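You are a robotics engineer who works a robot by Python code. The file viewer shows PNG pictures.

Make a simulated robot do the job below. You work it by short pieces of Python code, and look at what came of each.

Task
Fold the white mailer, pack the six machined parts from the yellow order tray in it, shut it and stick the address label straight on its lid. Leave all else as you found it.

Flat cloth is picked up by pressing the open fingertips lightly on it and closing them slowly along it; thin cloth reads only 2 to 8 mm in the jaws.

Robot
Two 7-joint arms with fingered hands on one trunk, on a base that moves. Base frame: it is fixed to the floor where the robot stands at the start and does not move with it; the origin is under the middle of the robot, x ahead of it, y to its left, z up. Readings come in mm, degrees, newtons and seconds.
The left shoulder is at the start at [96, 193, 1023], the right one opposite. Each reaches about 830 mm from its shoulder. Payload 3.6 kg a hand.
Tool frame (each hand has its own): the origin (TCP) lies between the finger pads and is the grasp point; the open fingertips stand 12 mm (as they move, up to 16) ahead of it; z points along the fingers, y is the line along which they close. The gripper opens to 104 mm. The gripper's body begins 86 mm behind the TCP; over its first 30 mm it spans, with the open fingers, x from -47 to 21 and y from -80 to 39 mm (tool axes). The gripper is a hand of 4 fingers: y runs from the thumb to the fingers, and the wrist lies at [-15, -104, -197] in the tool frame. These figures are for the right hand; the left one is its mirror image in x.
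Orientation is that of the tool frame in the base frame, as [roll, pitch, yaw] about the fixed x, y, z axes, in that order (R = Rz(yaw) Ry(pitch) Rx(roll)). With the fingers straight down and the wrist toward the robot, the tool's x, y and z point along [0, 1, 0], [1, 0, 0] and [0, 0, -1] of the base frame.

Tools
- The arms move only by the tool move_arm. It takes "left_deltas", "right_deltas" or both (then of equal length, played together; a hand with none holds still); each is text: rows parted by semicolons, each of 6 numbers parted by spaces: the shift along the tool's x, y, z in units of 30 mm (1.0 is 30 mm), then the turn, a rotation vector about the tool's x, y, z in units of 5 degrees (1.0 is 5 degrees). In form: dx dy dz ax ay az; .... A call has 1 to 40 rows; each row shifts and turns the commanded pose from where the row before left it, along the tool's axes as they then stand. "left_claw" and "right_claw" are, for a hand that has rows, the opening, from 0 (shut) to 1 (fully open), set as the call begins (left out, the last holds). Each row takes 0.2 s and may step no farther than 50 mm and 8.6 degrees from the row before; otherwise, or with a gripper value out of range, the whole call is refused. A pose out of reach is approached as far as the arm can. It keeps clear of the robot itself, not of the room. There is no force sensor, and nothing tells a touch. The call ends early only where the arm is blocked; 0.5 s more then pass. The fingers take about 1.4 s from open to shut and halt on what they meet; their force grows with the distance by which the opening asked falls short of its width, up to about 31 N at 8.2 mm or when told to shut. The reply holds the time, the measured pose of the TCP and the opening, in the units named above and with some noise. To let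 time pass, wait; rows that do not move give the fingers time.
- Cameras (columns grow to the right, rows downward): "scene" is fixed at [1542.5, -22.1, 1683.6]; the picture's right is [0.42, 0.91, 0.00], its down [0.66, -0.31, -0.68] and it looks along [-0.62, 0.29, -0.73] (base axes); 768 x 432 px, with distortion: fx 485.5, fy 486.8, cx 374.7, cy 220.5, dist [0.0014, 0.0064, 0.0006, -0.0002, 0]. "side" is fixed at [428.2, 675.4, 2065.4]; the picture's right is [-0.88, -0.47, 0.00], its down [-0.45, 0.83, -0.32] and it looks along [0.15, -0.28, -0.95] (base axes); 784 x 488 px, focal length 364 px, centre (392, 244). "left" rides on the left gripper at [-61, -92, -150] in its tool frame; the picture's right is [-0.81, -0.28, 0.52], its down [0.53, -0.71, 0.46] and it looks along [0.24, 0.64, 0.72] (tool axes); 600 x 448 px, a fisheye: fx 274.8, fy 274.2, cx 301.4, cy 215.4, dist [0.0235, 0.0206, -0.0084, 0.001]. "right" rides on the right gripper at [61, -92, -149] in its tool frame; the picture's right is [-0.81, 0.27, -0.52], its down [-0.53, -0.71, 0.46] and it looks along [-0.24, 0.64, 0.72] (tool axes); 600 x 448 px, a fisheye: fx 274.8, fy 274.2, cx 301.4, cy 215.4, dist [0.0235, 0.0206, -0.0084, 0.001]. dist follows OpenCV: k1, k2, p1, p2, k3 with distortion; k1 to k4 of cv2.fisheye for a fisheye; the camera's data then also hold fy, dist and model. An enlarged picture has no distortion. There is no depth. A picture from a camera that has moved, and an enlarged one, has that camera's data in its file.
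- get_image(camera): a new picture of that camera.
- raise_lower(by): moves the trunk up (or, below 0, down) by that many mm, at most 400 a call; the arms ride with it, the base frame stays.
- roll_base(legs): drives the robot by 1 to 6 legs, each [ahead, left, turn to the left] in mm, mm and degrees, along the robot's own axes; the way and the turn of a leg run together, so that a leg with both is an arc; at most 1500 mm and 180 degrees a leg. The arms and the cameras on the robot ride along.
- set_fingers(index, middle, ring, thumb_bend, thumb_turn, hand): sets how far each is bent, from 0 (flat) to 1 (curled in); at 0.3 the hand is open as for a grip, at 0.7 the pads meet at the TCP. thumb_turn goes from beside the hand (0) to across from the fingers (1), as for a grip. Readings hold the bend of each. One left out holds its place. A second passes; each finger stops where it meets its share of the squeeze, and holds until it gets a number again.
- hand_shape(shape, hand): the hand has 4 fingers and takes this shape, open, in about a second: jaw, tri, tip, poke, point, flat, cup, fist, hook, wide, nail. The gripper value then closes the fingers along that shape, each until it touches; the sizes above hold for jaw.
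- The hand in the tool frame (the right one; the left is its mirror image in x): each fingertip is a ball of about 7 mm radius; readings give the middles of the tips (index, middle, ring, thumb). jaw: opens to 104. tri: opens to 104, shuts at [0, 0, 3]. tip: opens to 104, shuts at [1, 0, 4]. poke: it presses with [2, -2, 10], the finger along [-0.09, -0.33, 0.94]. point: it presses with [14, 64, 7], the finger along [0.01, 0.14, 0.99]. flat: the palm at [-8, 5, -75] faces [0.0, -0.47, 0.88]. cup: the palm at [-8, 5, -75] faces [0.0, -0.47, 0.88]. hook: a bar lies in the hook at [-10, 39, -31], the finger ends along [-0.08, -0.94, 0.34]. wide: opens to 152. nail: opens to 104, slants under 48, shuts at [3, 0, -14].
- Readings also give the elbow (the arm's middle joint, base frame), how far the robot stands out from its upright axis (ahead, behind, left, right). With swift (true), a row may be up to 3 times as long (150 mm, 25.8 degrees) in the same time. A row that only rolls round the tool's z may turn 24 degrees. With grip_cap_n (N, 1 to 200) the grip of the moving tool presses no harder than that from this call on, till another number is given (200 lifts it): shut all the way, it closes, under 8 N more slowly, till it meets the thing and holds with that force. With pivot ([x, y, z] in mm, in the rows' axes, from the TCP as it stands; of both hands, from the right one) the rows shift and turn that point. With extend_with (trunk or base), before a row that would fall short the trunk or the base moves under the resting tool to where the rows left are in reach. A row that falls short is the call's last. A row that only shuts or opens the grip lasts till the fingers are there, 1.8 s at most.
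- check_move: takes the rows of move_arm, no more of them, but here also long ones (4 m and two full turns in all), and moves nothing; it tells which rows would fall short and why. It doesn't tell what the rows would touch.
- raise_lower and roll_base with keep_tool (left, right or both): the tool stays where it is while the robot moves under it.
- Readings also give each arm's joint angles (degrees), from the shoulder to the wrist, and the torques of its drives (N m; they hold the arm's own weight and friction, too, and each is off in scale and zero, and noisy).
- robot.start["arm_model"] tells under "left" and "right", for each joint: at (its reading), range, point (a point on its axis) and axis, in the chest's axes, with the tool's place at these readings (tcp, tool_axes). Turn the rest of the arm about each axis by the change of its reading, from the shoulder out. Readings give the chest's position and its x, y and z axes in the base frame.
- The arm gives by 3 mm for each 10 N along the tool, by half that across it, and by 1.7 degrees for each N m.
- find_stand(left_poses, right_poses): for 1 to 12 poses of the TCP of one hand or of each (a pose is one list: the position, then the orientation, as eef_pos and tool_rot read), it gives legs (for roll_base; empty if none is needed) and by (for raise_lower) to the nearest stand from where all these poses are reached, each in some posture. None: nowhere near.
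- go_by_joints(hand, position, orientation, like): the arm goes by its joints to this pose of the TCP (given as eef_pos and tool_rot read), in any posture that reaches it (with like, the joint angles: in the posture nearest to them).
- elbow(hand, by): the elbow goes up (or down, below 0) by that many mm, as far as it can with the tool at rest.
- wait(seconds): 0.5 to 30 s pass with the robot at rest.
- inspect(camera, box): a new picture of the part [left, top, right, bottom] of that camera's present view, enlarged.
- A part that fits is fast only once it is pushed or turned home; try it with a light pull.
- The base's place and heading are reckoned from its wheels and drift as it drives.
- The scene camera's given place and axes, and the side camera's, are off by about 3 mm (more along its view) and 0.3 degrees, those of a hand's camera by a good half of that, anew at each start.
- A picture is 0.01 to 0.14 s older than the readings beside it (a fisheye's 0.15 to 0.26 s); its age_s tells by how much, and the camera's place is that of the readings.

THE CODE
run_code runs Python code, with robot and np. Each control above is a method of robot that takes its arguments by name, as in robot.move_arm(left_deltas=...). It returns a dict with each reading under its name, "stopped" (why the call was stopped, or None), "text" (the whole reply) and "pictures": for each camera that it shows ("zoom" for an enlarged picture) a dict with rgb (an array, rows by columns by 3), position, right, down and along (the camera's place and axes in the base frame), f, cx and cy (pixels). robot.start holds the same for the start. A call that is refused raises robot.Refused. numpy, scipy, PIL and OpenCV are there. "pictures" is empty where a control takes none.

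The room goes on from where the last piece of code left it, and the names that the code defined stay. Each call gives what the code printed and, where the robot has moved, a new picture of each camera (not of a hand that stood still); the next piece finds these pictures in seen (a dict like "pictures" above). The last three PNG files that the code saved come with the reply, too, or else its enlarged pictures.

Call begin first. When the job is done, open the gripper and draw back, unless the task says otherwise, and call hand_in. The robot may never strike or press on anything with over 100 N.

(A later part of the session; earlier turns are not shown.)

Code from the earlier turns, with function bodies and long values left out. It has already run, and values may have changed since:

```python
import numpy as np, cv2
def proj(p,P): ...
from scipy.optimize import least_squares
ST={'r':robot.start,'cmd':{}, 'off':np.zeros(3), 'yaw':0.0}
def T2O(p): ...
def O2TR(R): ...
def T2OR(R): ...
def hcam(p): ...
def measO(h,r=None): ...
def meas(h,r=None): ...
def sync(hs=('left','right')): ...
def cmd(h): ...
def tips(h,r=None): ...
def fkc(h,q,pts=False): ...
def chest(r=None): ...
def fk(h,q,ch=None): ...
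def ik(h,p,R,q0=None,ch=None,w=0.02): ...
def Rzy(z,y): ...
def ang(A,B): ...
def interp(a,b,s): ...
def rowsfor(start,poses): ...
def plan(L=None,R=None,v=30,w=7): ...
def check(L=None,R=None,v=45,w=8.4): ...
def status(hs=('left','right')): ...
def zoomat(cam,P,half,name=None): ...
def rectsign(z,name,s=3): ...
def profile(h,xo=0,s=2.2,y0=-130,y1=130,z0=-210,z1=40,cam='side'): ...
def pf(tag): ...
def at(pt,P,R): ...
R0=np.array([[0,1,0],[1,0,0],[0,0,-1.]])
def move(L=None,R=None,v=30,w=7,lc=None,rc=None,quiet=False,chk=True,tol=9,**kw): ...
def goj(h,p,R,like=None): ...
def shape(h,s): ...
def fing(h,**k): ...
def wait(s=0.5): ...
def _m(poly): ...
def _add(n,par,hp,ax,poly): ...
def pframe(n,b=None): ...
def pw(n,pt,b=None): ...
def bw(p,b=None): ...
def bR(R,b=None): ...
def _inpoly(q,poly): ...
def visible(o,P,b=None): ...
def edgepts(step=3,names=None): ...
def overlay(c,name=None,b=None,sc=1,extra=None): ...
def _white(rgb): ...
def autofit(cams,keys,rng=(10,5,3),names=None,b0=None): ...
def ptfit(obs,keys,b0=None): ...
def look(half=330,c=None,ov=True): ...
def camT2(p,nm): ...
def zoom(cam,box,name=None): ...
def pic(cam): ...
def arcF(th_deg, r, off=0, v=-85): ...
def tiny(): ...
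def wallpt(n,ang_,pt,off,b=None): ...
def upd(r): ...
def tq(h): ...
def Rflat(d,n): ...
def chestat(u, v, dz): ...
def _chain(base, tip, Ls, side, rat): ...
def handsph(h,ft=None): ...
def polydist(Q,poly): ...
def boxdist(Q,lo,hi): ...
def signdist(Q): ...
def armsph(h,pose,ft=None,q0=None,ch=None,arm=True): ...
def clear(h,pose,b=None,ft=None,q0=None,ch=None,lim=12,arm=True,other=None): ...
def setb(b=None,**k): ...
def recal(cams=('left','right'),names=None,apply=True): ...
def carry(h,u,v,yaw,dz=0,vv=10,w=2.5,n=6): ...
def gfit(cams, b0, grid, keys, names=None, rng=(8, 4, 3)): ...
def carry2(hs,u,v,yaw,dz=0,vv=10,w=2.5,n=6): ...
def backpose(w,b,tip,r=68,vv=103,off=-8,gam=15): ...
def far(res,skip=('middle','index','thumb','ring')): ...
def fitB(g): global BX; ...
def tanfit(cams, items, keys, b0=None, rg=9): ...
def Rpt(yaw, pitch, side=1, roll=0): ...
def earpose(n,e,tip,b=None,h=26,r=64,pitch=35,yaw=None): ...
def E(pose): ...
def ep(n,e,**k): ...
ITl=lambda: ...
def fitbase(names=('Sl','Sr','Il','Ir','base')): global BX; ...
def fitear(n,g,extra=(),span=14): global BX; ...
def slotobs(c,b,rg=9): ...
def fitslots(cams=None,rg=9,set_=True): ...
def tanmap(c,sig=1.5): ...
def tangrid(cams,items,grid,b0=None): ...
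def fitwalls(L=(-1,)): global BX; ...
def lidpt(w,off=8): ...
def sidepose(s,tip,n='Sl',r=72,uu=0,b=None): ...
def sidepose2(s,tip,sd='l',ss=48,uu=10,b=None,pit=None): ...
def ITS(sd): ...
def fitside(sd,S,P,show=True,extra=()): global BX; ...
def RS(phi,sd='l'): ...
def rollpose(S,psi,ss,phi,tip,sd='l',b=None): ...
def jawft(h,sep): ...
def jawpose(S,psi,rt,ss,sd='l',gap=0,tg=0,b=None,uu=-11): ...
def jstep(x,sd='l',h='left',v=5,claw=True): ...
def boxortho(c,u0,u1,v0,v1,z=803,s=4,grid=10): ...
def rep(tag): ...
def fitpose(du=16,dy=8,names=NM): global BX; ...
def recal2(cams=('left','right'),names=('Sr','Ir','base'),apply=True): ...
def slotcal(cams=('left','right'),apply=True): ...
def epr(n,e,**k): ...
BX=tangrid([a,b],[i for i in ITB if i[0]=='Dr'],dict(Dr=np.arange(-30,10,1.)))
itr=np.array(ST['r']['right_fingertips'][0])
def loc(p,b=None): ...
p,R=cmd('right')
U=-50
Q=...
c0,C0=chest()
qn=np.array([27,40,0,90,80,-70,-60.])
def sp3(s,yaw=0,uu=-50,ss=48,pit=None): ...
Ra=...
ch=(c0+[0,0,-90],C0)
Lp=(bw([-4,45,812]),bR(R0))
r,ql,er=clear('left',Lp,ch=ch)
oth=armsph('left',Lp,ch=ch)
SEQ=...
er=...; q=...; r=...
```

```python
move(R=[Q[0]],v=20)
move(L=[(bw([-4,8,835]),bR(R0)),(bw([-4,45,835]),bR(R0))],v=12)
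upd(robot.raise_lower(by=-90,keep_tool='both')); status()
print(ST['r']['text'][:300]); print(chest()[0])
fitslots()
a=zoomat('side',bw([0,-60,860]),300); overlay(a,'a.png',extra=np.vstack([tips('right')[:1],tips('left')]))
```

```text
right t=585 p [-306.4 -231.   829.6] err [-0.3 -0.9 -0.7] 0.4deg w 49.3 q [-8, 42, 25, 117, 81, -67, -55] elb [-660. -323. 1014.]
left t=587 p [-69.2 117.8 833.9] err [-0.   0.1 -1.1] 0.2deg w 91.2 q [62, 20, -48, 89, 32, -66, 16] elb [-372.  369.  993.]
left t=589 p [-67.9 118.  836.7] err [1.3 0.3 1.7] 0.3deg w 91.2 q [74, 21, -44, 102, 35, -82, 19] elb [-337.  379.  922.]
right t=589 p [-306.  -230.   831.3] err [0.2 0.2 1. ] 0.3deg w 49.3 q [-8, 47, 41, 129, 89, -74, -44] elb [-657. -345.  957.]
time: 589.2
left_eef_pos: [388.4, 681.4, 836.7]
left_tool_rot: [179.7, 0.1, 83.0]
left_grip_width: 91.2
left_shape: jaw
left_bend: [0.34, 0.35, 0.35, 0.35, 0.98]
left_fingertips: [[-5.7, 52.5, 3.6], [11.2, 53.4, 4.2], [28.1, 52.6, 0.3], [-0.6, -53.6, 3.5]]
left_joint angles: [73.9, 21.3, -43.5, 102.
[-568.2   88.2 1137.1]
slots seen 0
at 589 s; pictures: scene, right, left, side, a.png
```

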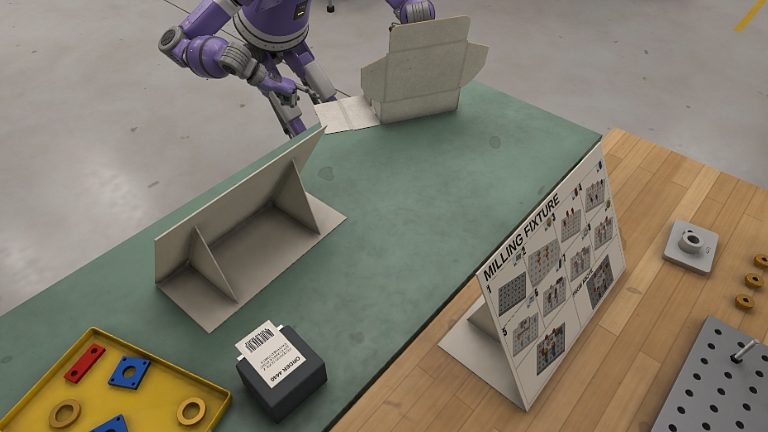

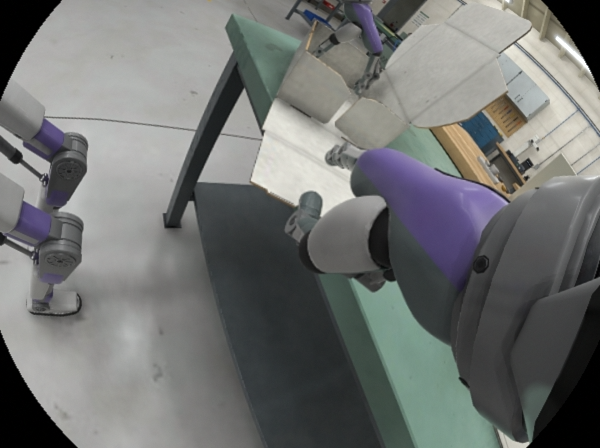

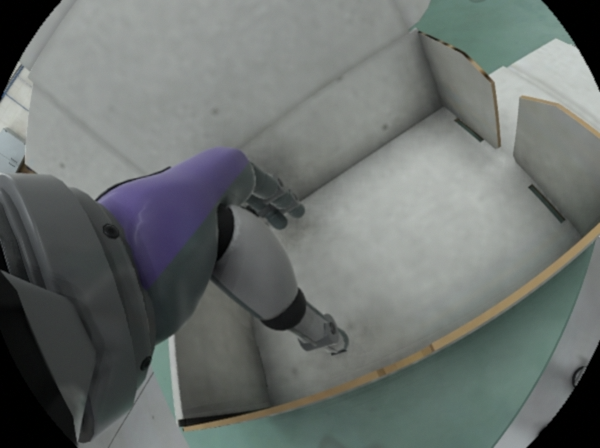

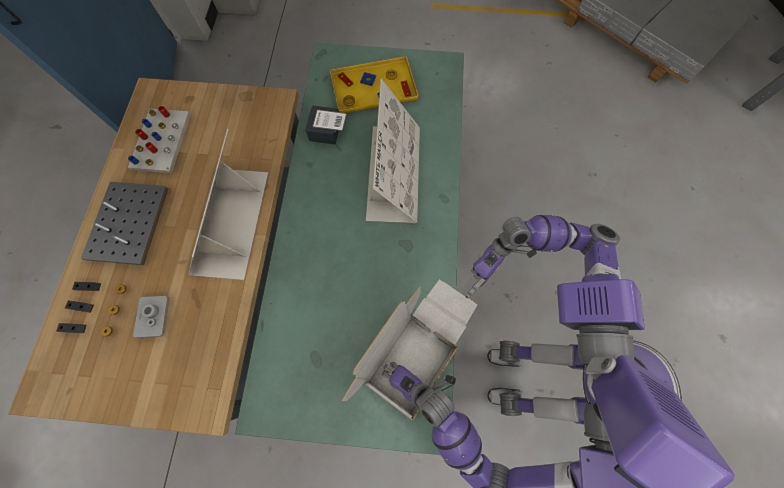

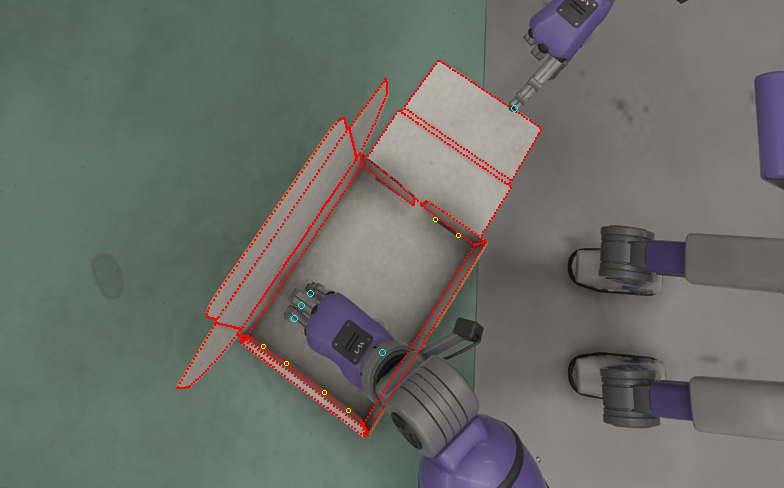

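```python
move(L=[(bw([-4,45,816]),bR(R0))],v=8,quiet=True)
move(L=[(bw([-4,45,804]),bR(R0))],v=3,tol=14)
Ra=bR(Rpt(0,-12,-1))
Q=[at(itr,bw([U,-330,850]),bR(Rpt(0,10,-1))), at(itr,bw([U,-324,810]),Ra), at(itr,bw([U,-320,776]),Ra)]
move(R=Q,v=14,w=5)
overlay(pic('right'),'a.png',extra=tips('right')[:1])
b=zoomat('scene',bw([0,-260,800]),130); overlay(b,'b.png',extra=tips('right')[:1])
```

```text
left t=591 p [-68.1 116.9 811.9] err [ 1.  -0.8  7.9] 1.1deg w 90.5 q [71, 21, -44, 101, 33, -78, 19] elb [-347.  382.  916.]
right t=596 p [-298.  -212.9  685.3] err [ 0.5 -0.3 -1.1] 0.2deg w 49.3 q [17, 25, 27, 65, 120, -97, -114] elb [-591. -250.  852.]
at 596 s; pictures: scene, right, left, side, a.png, b.png
```

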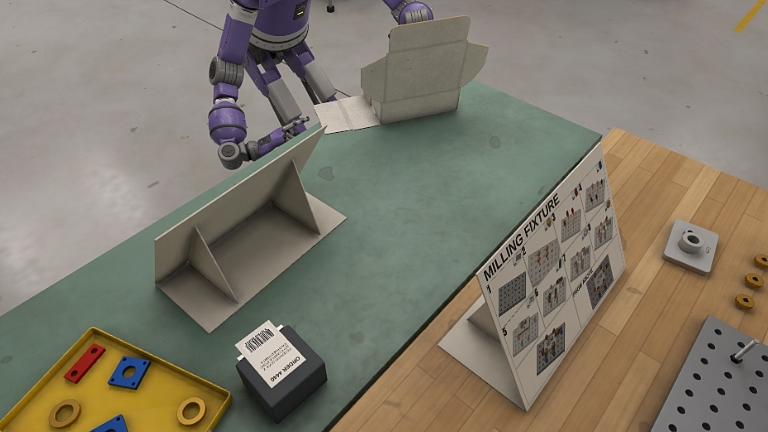

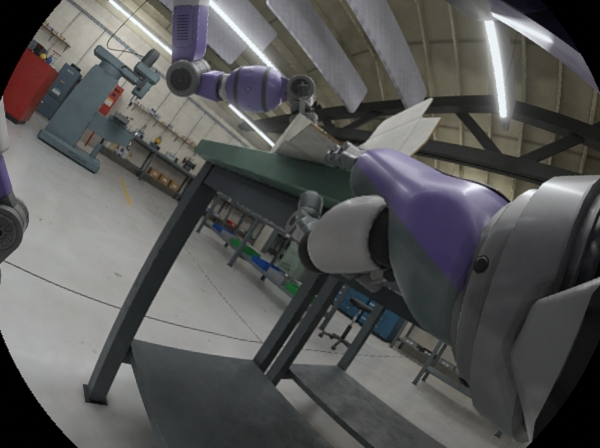

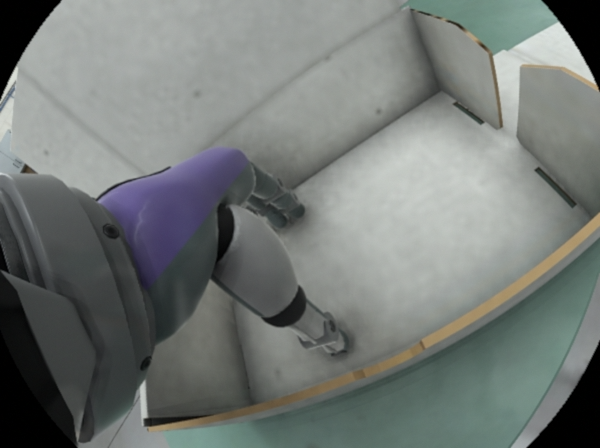

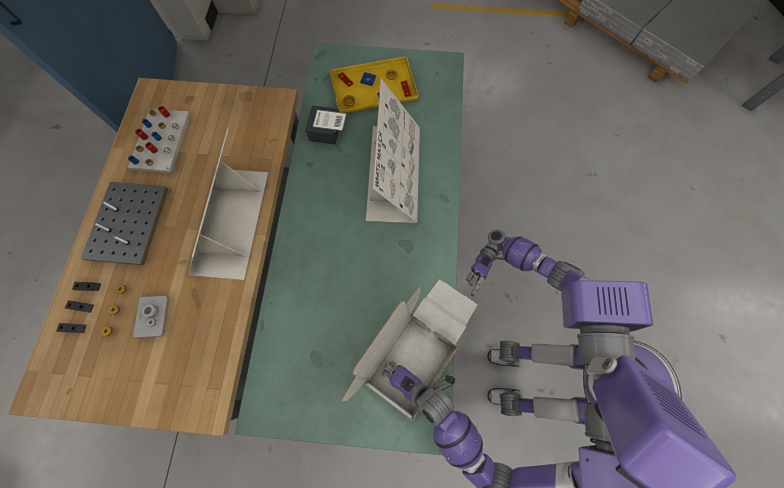

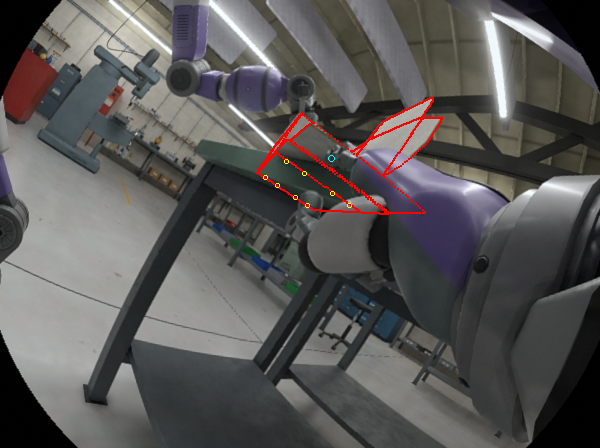

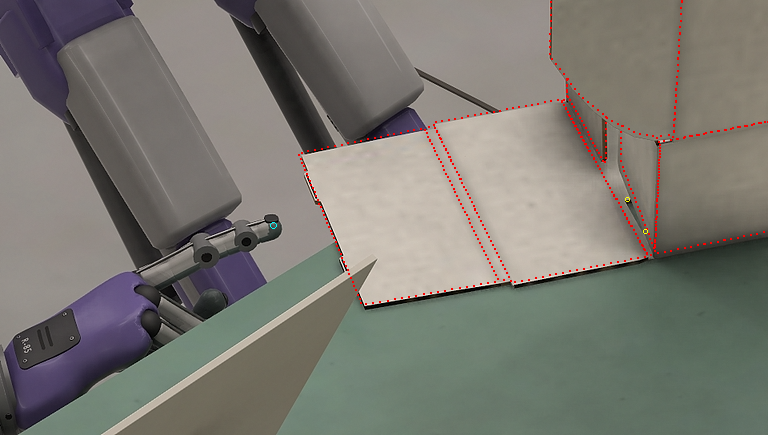

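```python
move(R=[at(itr,bw([U,-264,776]),Ra)],v=10,quiet=True)
move(R=[sp3(s)[0] for s in (0,8,17,30)],v=5,w=3)
move(R=[sp3(45,uu=-44)[0],sp3(57,uu=-38)[0]],v=5,w=3)
BX=sp3(57)[1]
cams=fitside('r',np.arange(35,75,1.),np.arange(0,50,2.))
```

```text
right t=602 p [-263.3 -152.6  786.2] err [-0.1 -1.7 -0.1] 0.4deg w 46.9 q [11, 22, 28, 98, 118, -82, -91] elb [-619. -235.  851.]
right t=606 p [-234.3 -125.   839.2] err [-0.4 -0.9 -0.7] 0.2deg w 49.5 q [13, 28, 24, 113, 110, -71, -73] elb [-606. -263.  860.]
side r S 57 psi 16 score 4.3
at 606 s; pictures: scene, right, side, a.png, b.png
```

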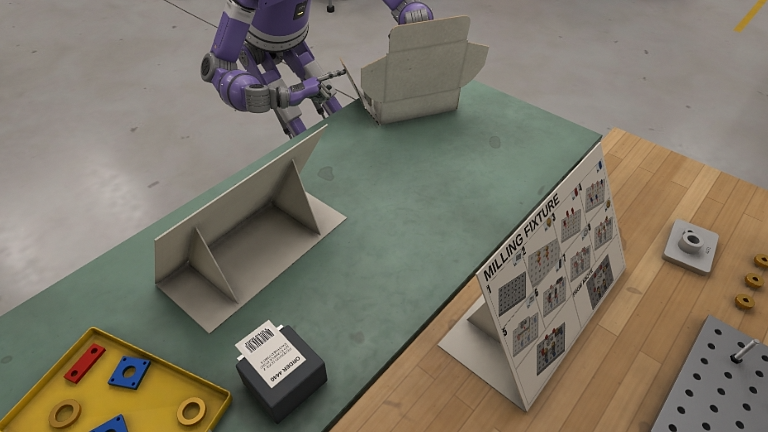

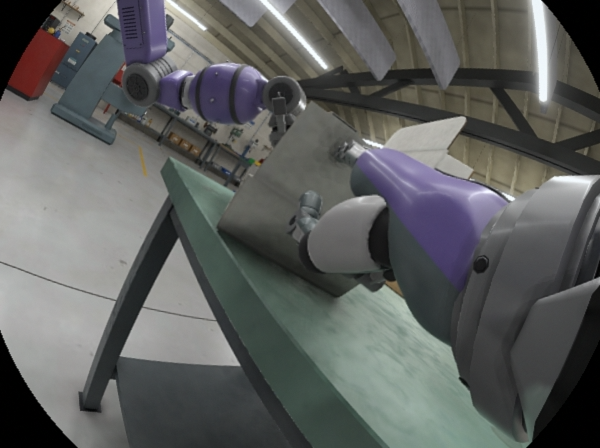

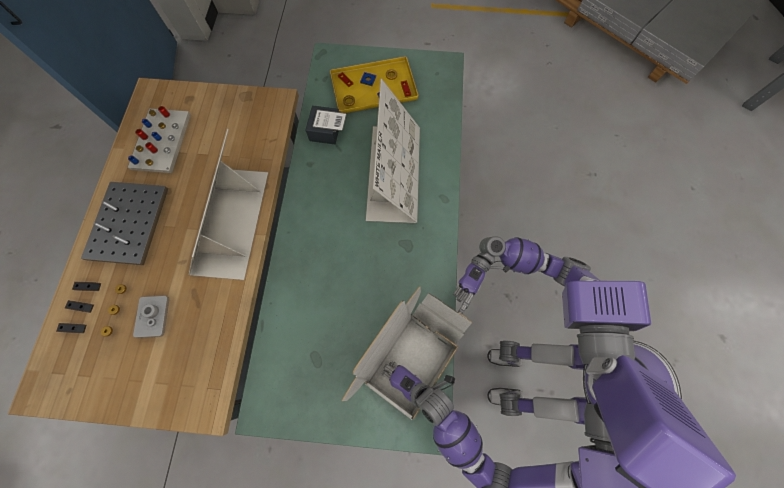

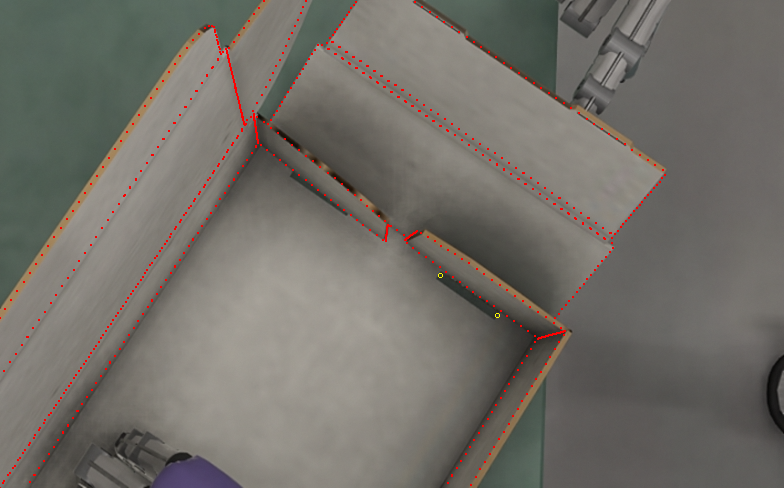

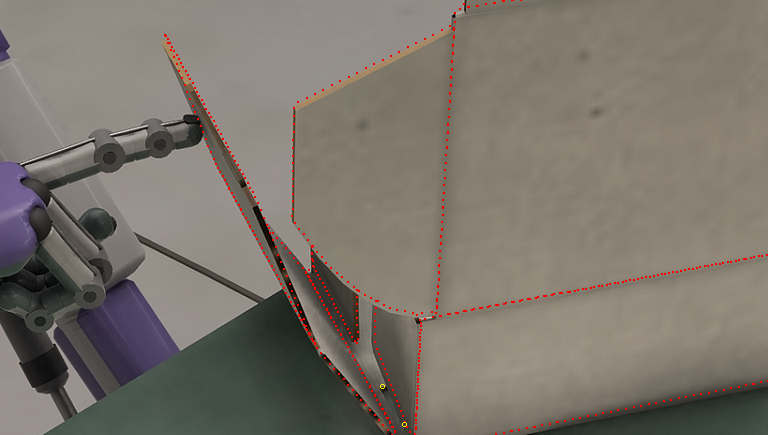

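```python
def rp2(S,psi,ss,pit,uu=-10):
    bb=setb(Sr=S,Tr=psi/2,Ir=psi/2)
    return at(itr,pw('Ir',(uu,-(216+ss),-10),bb),bR(Rpt(0,pit,-1))),bb
SEQ2=[(68,20,50,0,-30),(78,22,52,6,-22),(88,25,54,12,-14),(90,40,56,20,-10),(90,55,56,30,-10),(90,70,56,40,-10),(90,85,56,50,-10),(90,100,56,60,-10),(90,112,56,68,-10),(90,124,56,74,-10)]
q=None; oth=armsph('left',meas('left'))
for x in SEQ2:
    ps,bb=rp2(*x); r,q,er=clear('right',ps,b=bb,q0=q,other=oth,lim=14); print(x,loc(ps[0]+ps[1]@itr),r,q.round(),round(er,1))
print(check(R=[rp2(*x)[0] for x in SEQ2])[:100]); tiny()
```

```text
(68, 20, 50, 0, -30) [ -30.  -171.5  934.7] {'indextip-Ir': 2} [ 16.  30.  21. 116. 106. -68. -66.] 0.0
(78, 22, 52, 6, -22) [ -22.  -145.7  942.4] {'indextip-Ir': 3} [ 21.  34.  16. 119.  98. -66. -55.] 0.0
(88, 25, 54, 12, -14) [ -14.  -117.6  944.7] {'indextip-Ir': 3} [ 29.  37.  10. 121.  91. -67. -45.] 0.0
(90, 40, 56, 20, -10) [-10.  -97.2 940.1] {'indextip-Ir': 3} [ 37.  40.   3. 122.  83. -71. -35.] 0.0
(90, 55, 56, 30, -10) [-10.  -84.7 930.8] {'indextip-Ir': 4} [ 46.  42.  -5. 122.  77. -79. -25.] 0.0
(90, 70, 56, 40, -10) [-10.  -74.9 918.6] {'indextip-Ir': 4} [ 57.  42. -13. 121.  72. -88. -17.] 0.0
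(90, 85, 56, 50, -10) [-10.  -68.5 904.3] {'indextip-Ir': 4} [ 66.  39. -21. 119.  68. -98. -12.] 0.0
(90, 100, 56, 60, -10) [-10.  -65.9 889. ] {'indextip-Ir': 4} [  74.   36.  -29.  115.   66. -107.   -9.] 0.0
(90, 112, 56, 68, -10) [-10.  -66.7 876.6] {'thumbtip-Tr': 13, 'indextip-Ir': 4, 'thumbtip-Ir': 13} [  79.   32.  -34.  111.   64. -114.   -7.] 0.0
(90, 124, 56, 74, -10) [-10.  -70.  864.7] {'thumbtip-Sr': 11, 'thumbtip-Tr': 7, 'indextip-Ir': 4, 'thumbtip-Ir': 7} [  85.   33.  -43.  107.   66. -114.   -4.] 0.0
every row is in reach
right fingertips at the last pose, as now bent (base frame): [[364.0, 567.0, 8
at 606 s; pictures: scene, side, t.png
```

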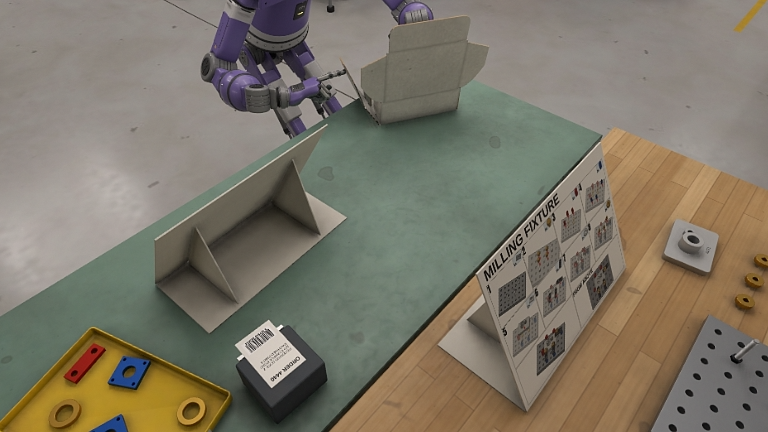

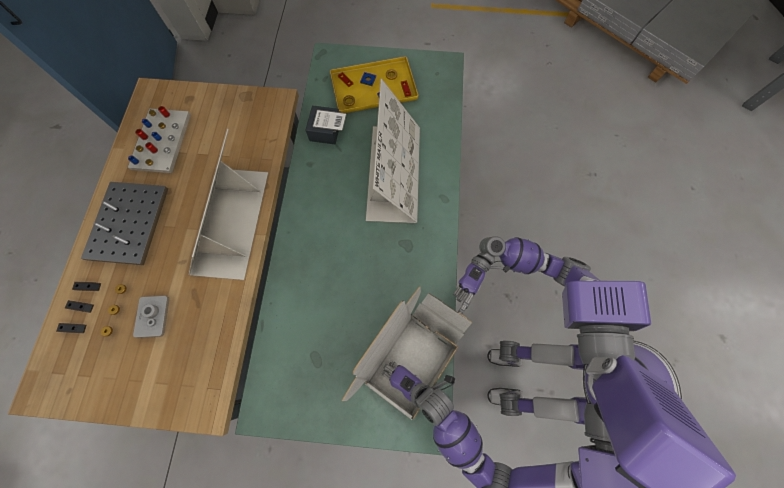

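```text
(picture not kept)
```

```python
move(L=[(bw([-4,45,802.5]),bR(R0))],v=3,tol=15)
move(R=[rp2(*x)[0] for x in SEQ2[:5]],v=5,w=3)
BX=rp2(*SEQ2[4])[1]
cams=fitside('r',np.arange(75,96,1.),np.arange(30,80,2.)); print(ST['r']['right_fingertips'][0])
```

```text
left t=606 p [-67.3 116.9 813.2] err [ 1.9 -0.8 10.7] 1.3deg w 91.1 q [71, 21, -44, 101, 32, -77, 19] elb [-343.  379.  913.]
right t=612 p [-171.3  -72.6  888. ] err [ 0.7 -0.1 -0. ] 0.3deg w 56.6 q [46, 46, -7, 122, 79, -75, -25] elb [-463. -325.  918.]
side r S 95 psi 34 score 2.9
[2.2, 100.0, -30.3]
at 612 s; pictures: scene, right, side, a.png, b.png
```

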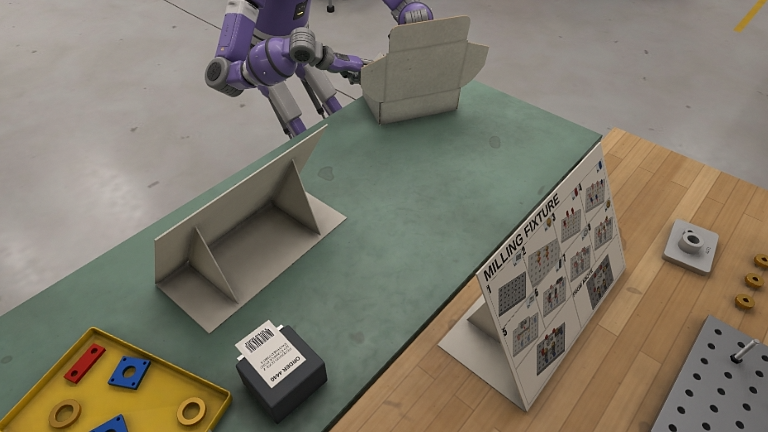

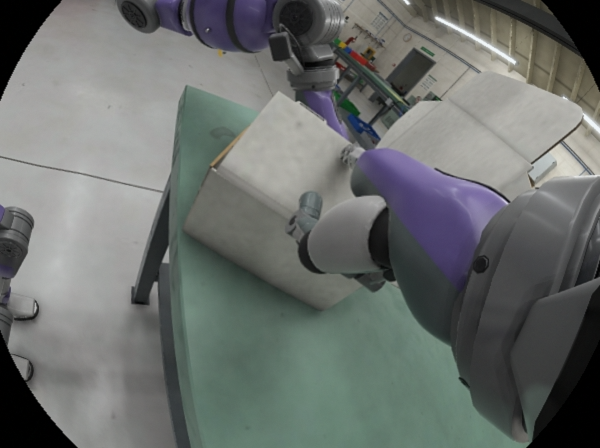

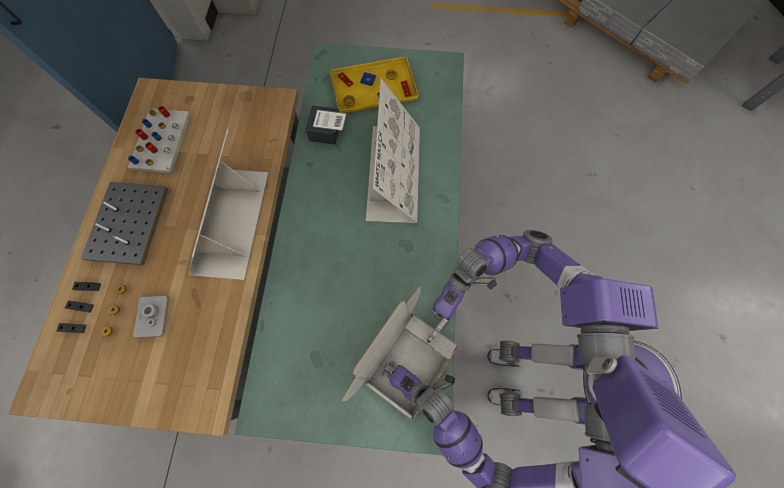

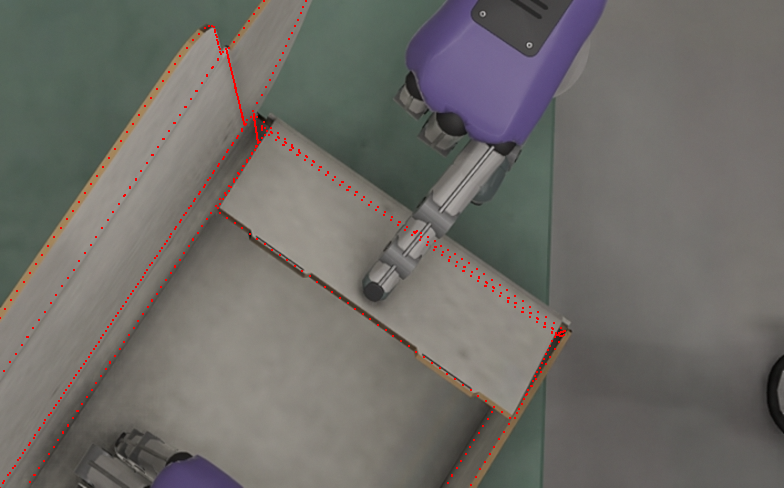

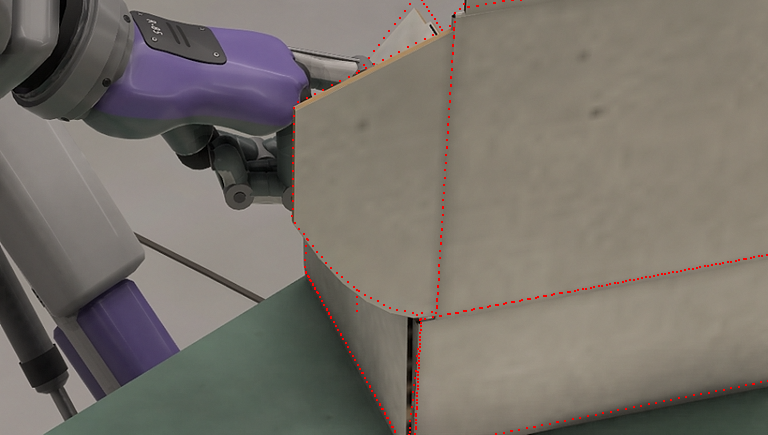

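```python
S3=[(90,70,54,44,-8),(90,85,53,56,-6),(90,100,52,66,-6)]
move(R=[rp2(*x)[0] for x in S3],v=4,w=3)
print(ST['r']['right_fingertips'][0],loc(tips('right')[0]))
BX=rp2(*S3[-1])[1]
cams=fitside('r',[90.],np.arange(60,120,2.)); overlay(pic('left'),'c.png')
```

```text
right t=615 p [-165.   -70.5  906.8] err [ 0.3 -1.3  0.9] 0.5deg w 46.3 q [84, 40, -41, 111, 72, -105, -5] elb [-333. -288.  994.]
[17.8, 92.2, -20.1] [-10.9 -72.9 890.3]
side r S 90 psi 60 score 1.1
at 615 s; pictures: scene, right, left, side, a.png, b.png, c.png
```

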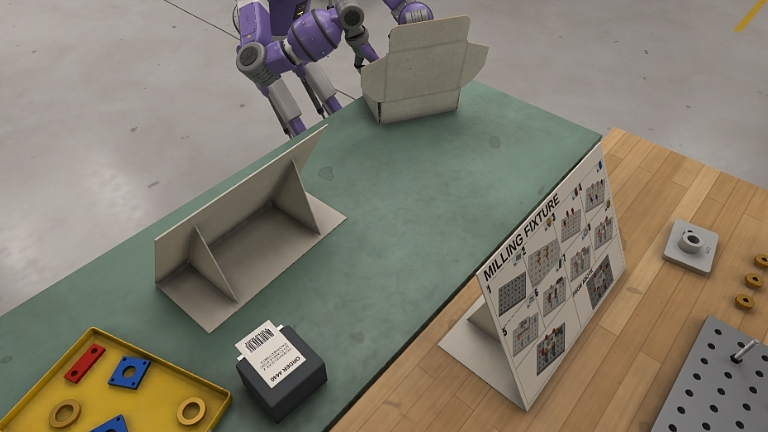

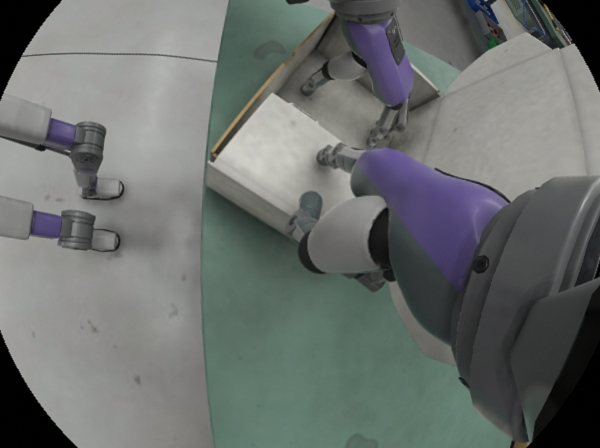

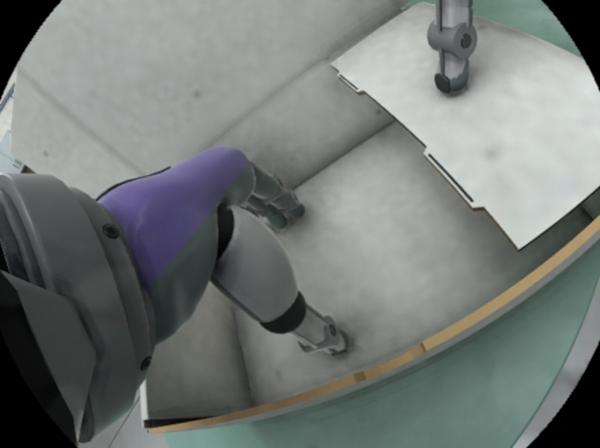

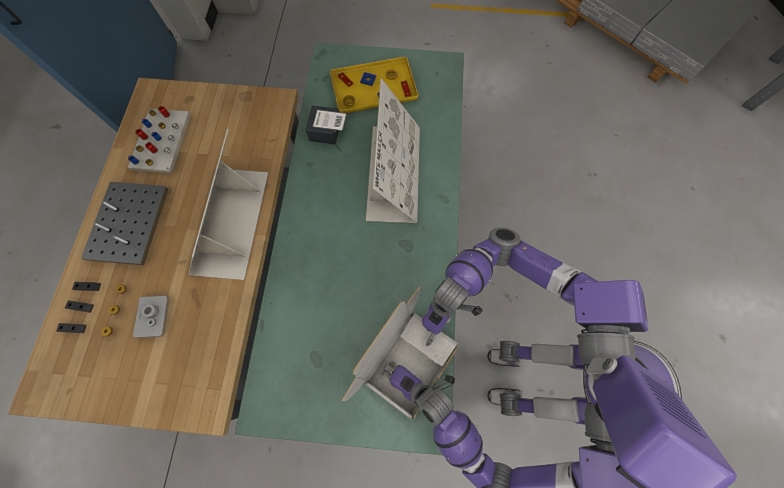

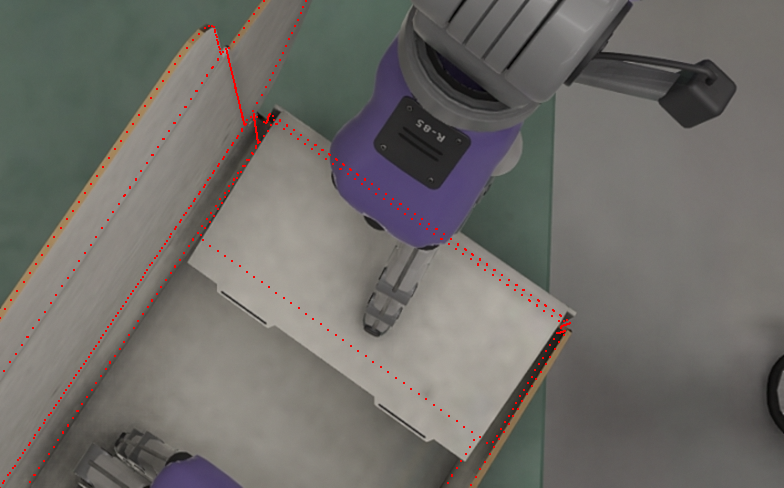

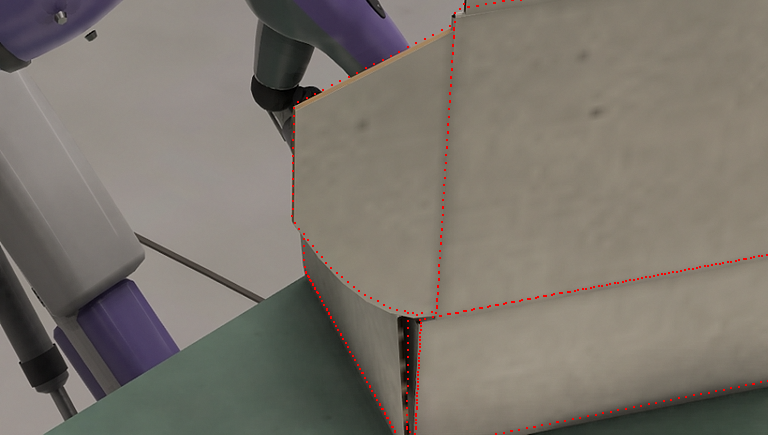

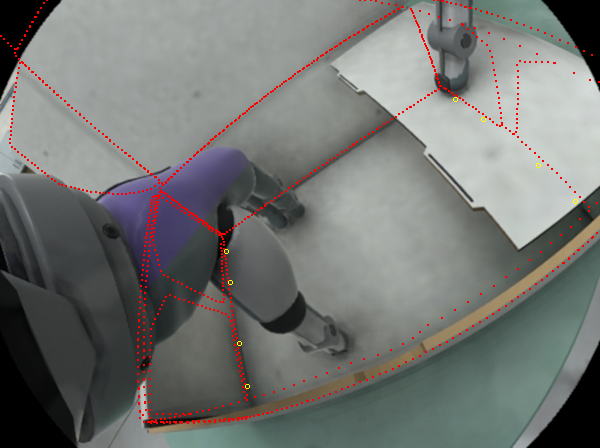

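```python
def sidefit(obs,S0=87,P0=98,sd='r'):
    sg=1 if sd=='l' else -1
    def mk(x): return setb(**{'S'+sd:x[0],'T'+sd:x[1]/2,'I'+sd:x[1]/2})
    def f(x): return np.concatenate([(proj(c,pw(n,pt,mk(x)))-uv)*np.linalg.norm(pw(n,pt,mk(x))-c['position'])/c['f'] for c,n,pt,uv in obs])
    s=least_squares(f,[S0,P0]); print('S,psi',s.x,'res',s.fun); return mk([float(x) for x in s.x])
cl=pic('left')
BX=sidefit([(cl,'Ir',(78.5,-295,-1),(332,66)),(cl,'Ir',(-78.5,-295,-1),(519,249)),(cams[0],'Ir',(78.5,-295,-1),(188,262)),(cams[0],'Ir',(-78.5,-295,-1),(466,461))])
S4=[(89,110,53,68,-6),(88,120,54,70,-6)]
q=None
for x in S4:
    ps,bb=rp2(*x); r,q,er=clear('right',ps,b=bb,q0=q,other=oth,lim=14); print(x,loc(ps[0]+ps[1]@itr),r,q.round(),round(er,1))
move(R=[rp2(*x)[0] for x in S4],v=4,w=3)
print(ST['r']['right_fingertips'][0],loc(tips('right')[0]))
BX=rp2(*S4[-1])[1]
a=zoomat('side',bw([0,-110,880]),120); overlay(a,'a.png'); cl=pic('left'); overlay(cl,'c.png')
```

```text
S,psi [ 88.3 101. ] res [ 1.8 -0.6  0.1 -1.3 -1.1  0.8 -0.5  1.2]
(89, 110, 53, 68, -6) [ -6.  -70.6 880.7] {'indextip-Ir': 1} [  85.   39.  -43.  110.   71. -107.   -5.] 0.0
(88, 120, 54, 70, -6) [ -6.  -72.8 871.6] {'thumbtip-Sr': 13, 'thumbtip-Tr': 10, 'indextip-Ir': 1, 'thumbtip-Ir': 10} [  86.   38.  -44.  109.   70. -107.   -5.] 0.0
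right t=616 p [-166.5  -70.1  894.4] err [-0.4  0.4  0. ] 0.8deg w 44.2 q [91, 42, -52, 110, 74, -101, -3] elb [-327. -294. 1017.]
[9.1, 89.0, -17.1] [ -3.9 -78.8 870.8]
at 616 s; pictures: scene, right, side, a.png, c.png
```

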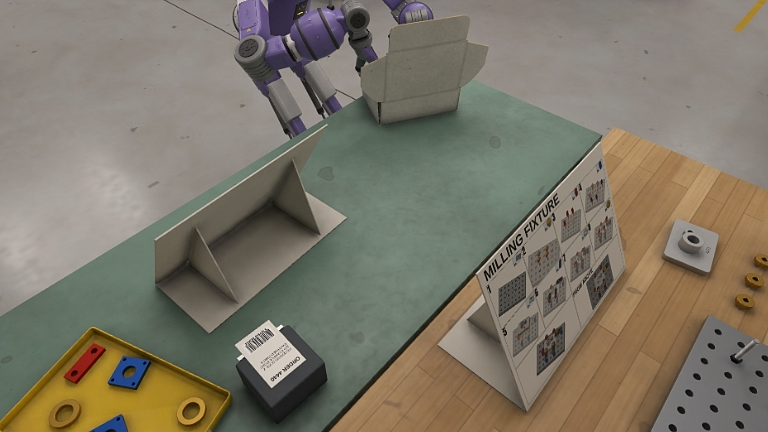

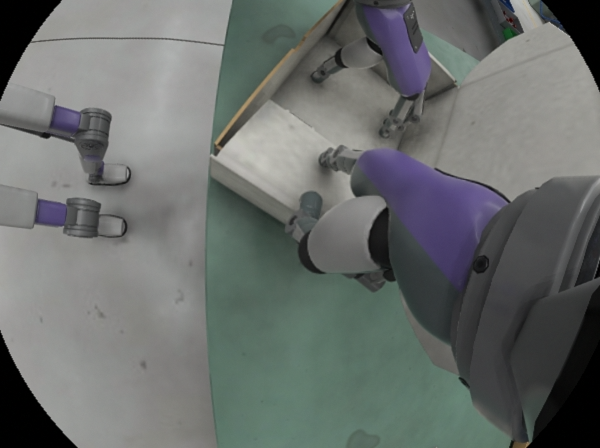

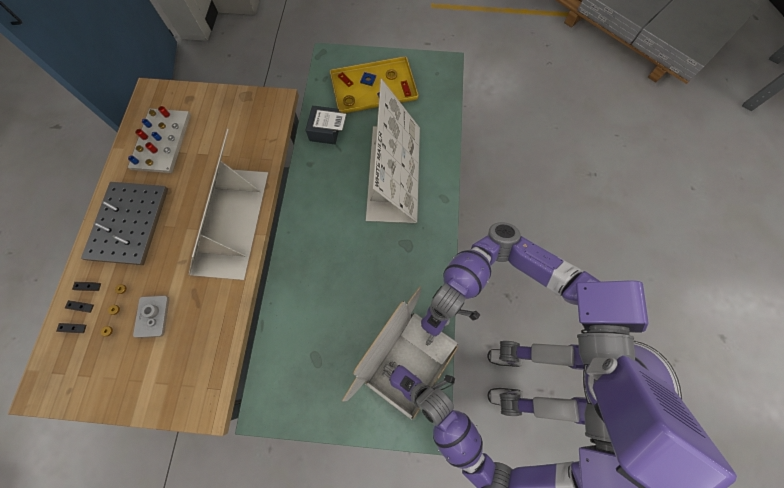

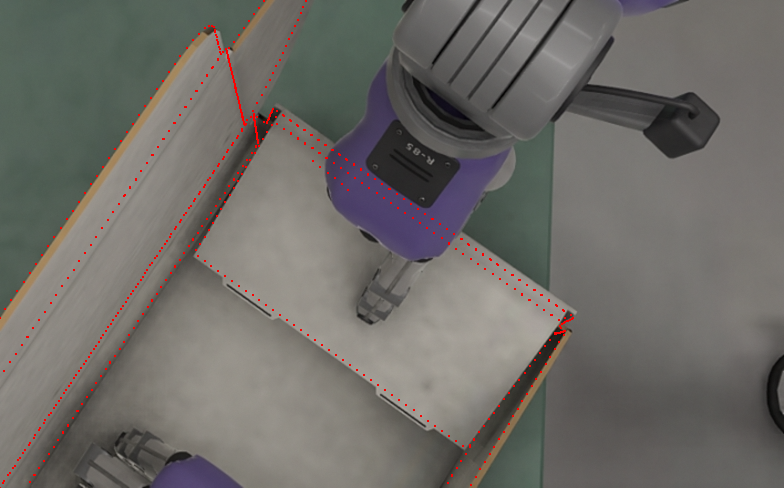

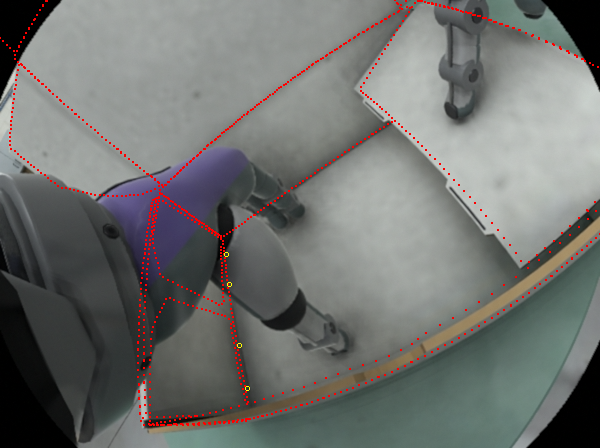

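```python
p,R=cmd('right'); vb=bR(np.eye(3))[:,1]
move(R=[(p+[0,0,25]-vb*12,R),(p+[0,0,55]-vb*40,R)],v=6)
ps,sep,bb=jawpose(58,90,58,54,'r',gap=10,tg=12)
pre=(ps[0]-ps[1][:,2]*85,ps[1])
print(loc(pre[0]),clear('right',pre,b=bb,ft=jawft('right',118),other=oth,lim=40)[0],clear('right',pre,b=bb,other=oth,lim=40)[0])
cur=cmd('right')
for s in (.25,.5,.75): print(clear('right',interp(cur,pre,s),b=bb,other=oth,lim=30)[0])
a=zoomat('side',bw([0,-130,880]),130); overlay(a,'a.png',b=bb); b=zoomat('scene',bw([0,-130,880]),120); overlay(b,'b.png',b=bb); cl=pic('left'); overlay(cl,'c.png',b=bb)
```

```text
right t=619 p [-186.7 -105.8  949.4] err [-0.7 -0.7  0. ] 0.4deg w 48.6 q [100, 51, -54, 114, 86, -102, -2] elb [-339. -334. 1062.]
[ -11.  -235.1  923.5] {} {}
{}
{}
{}
at 619 s; pictures: scene, right, side, a.png, b.png, c.png
```

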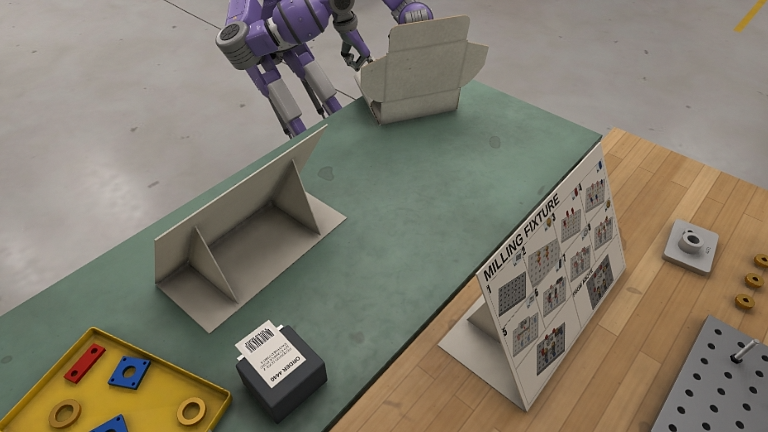

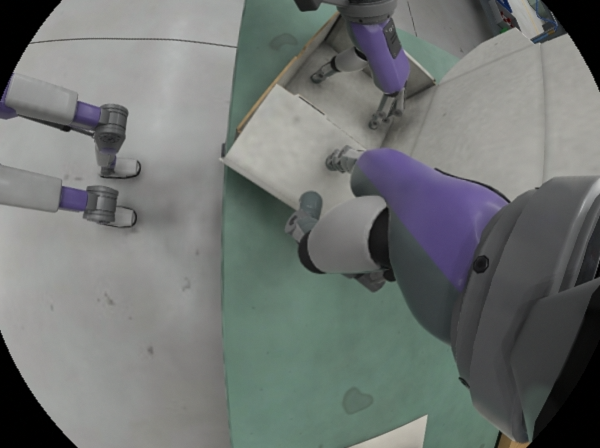

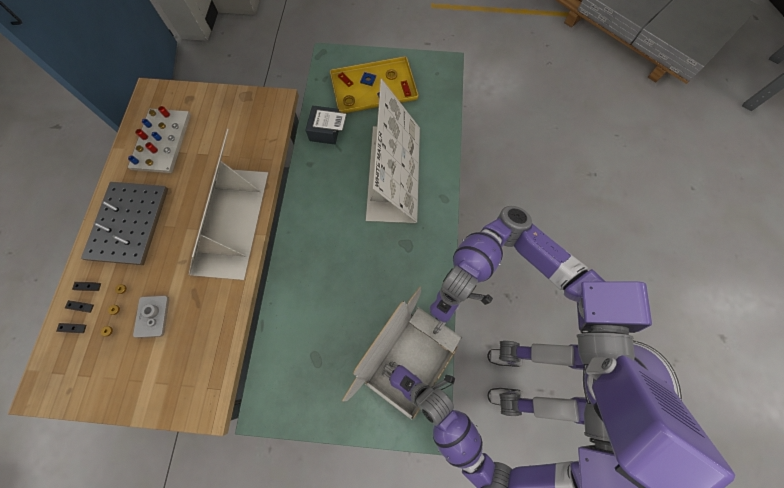

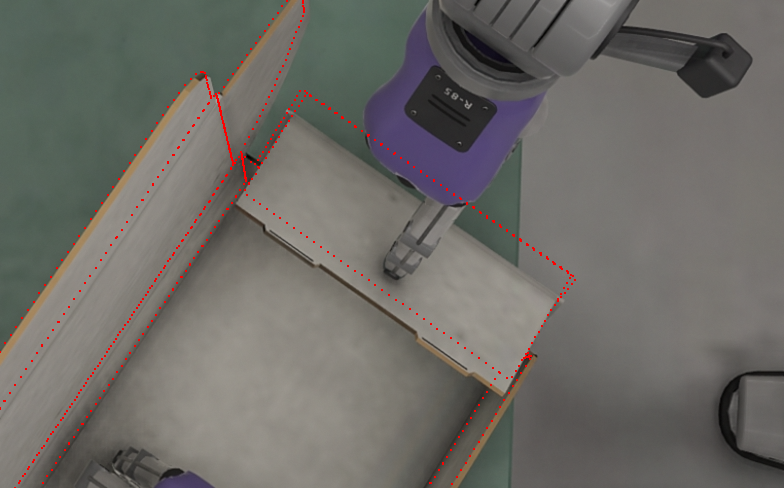

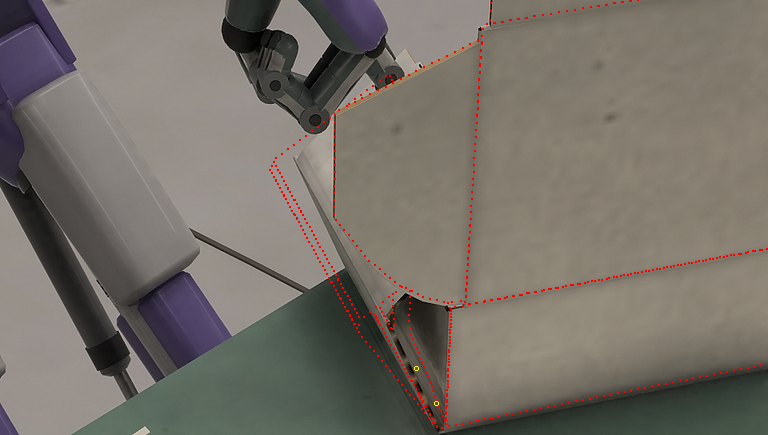

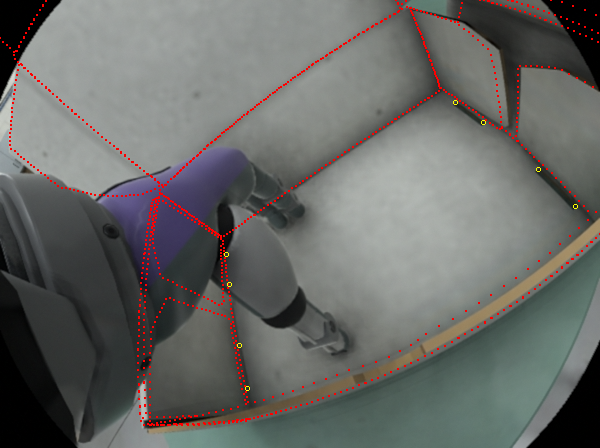

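```python
p,R=cmd('right')
move(R=[(p+[0,0,25]-vb*45,R)],v=10,quiet=True)
pre2=(pre[0]-vb*15+[0,0,20],pre[1])
move(R=[pre2],v=20)
shape('right','jaw'); 
cams=fitside('r',np.arange(50,80,1.),np.arange(60,110,2.)); overlay(pic('right'),'c.png')
```

```text
right t=625 p [-222.9 -136.2  941.4] err [-0.6 -1.5 -2.1] 0.3deg w 48.7 q [17, 28, 29, 114, 127, -70, -72] elb [-590. -263.  859.]
side r S 67 psi 68 score 2.6
at 626 s; pictures: scene, right, side, a.png, b.png, c.png
```

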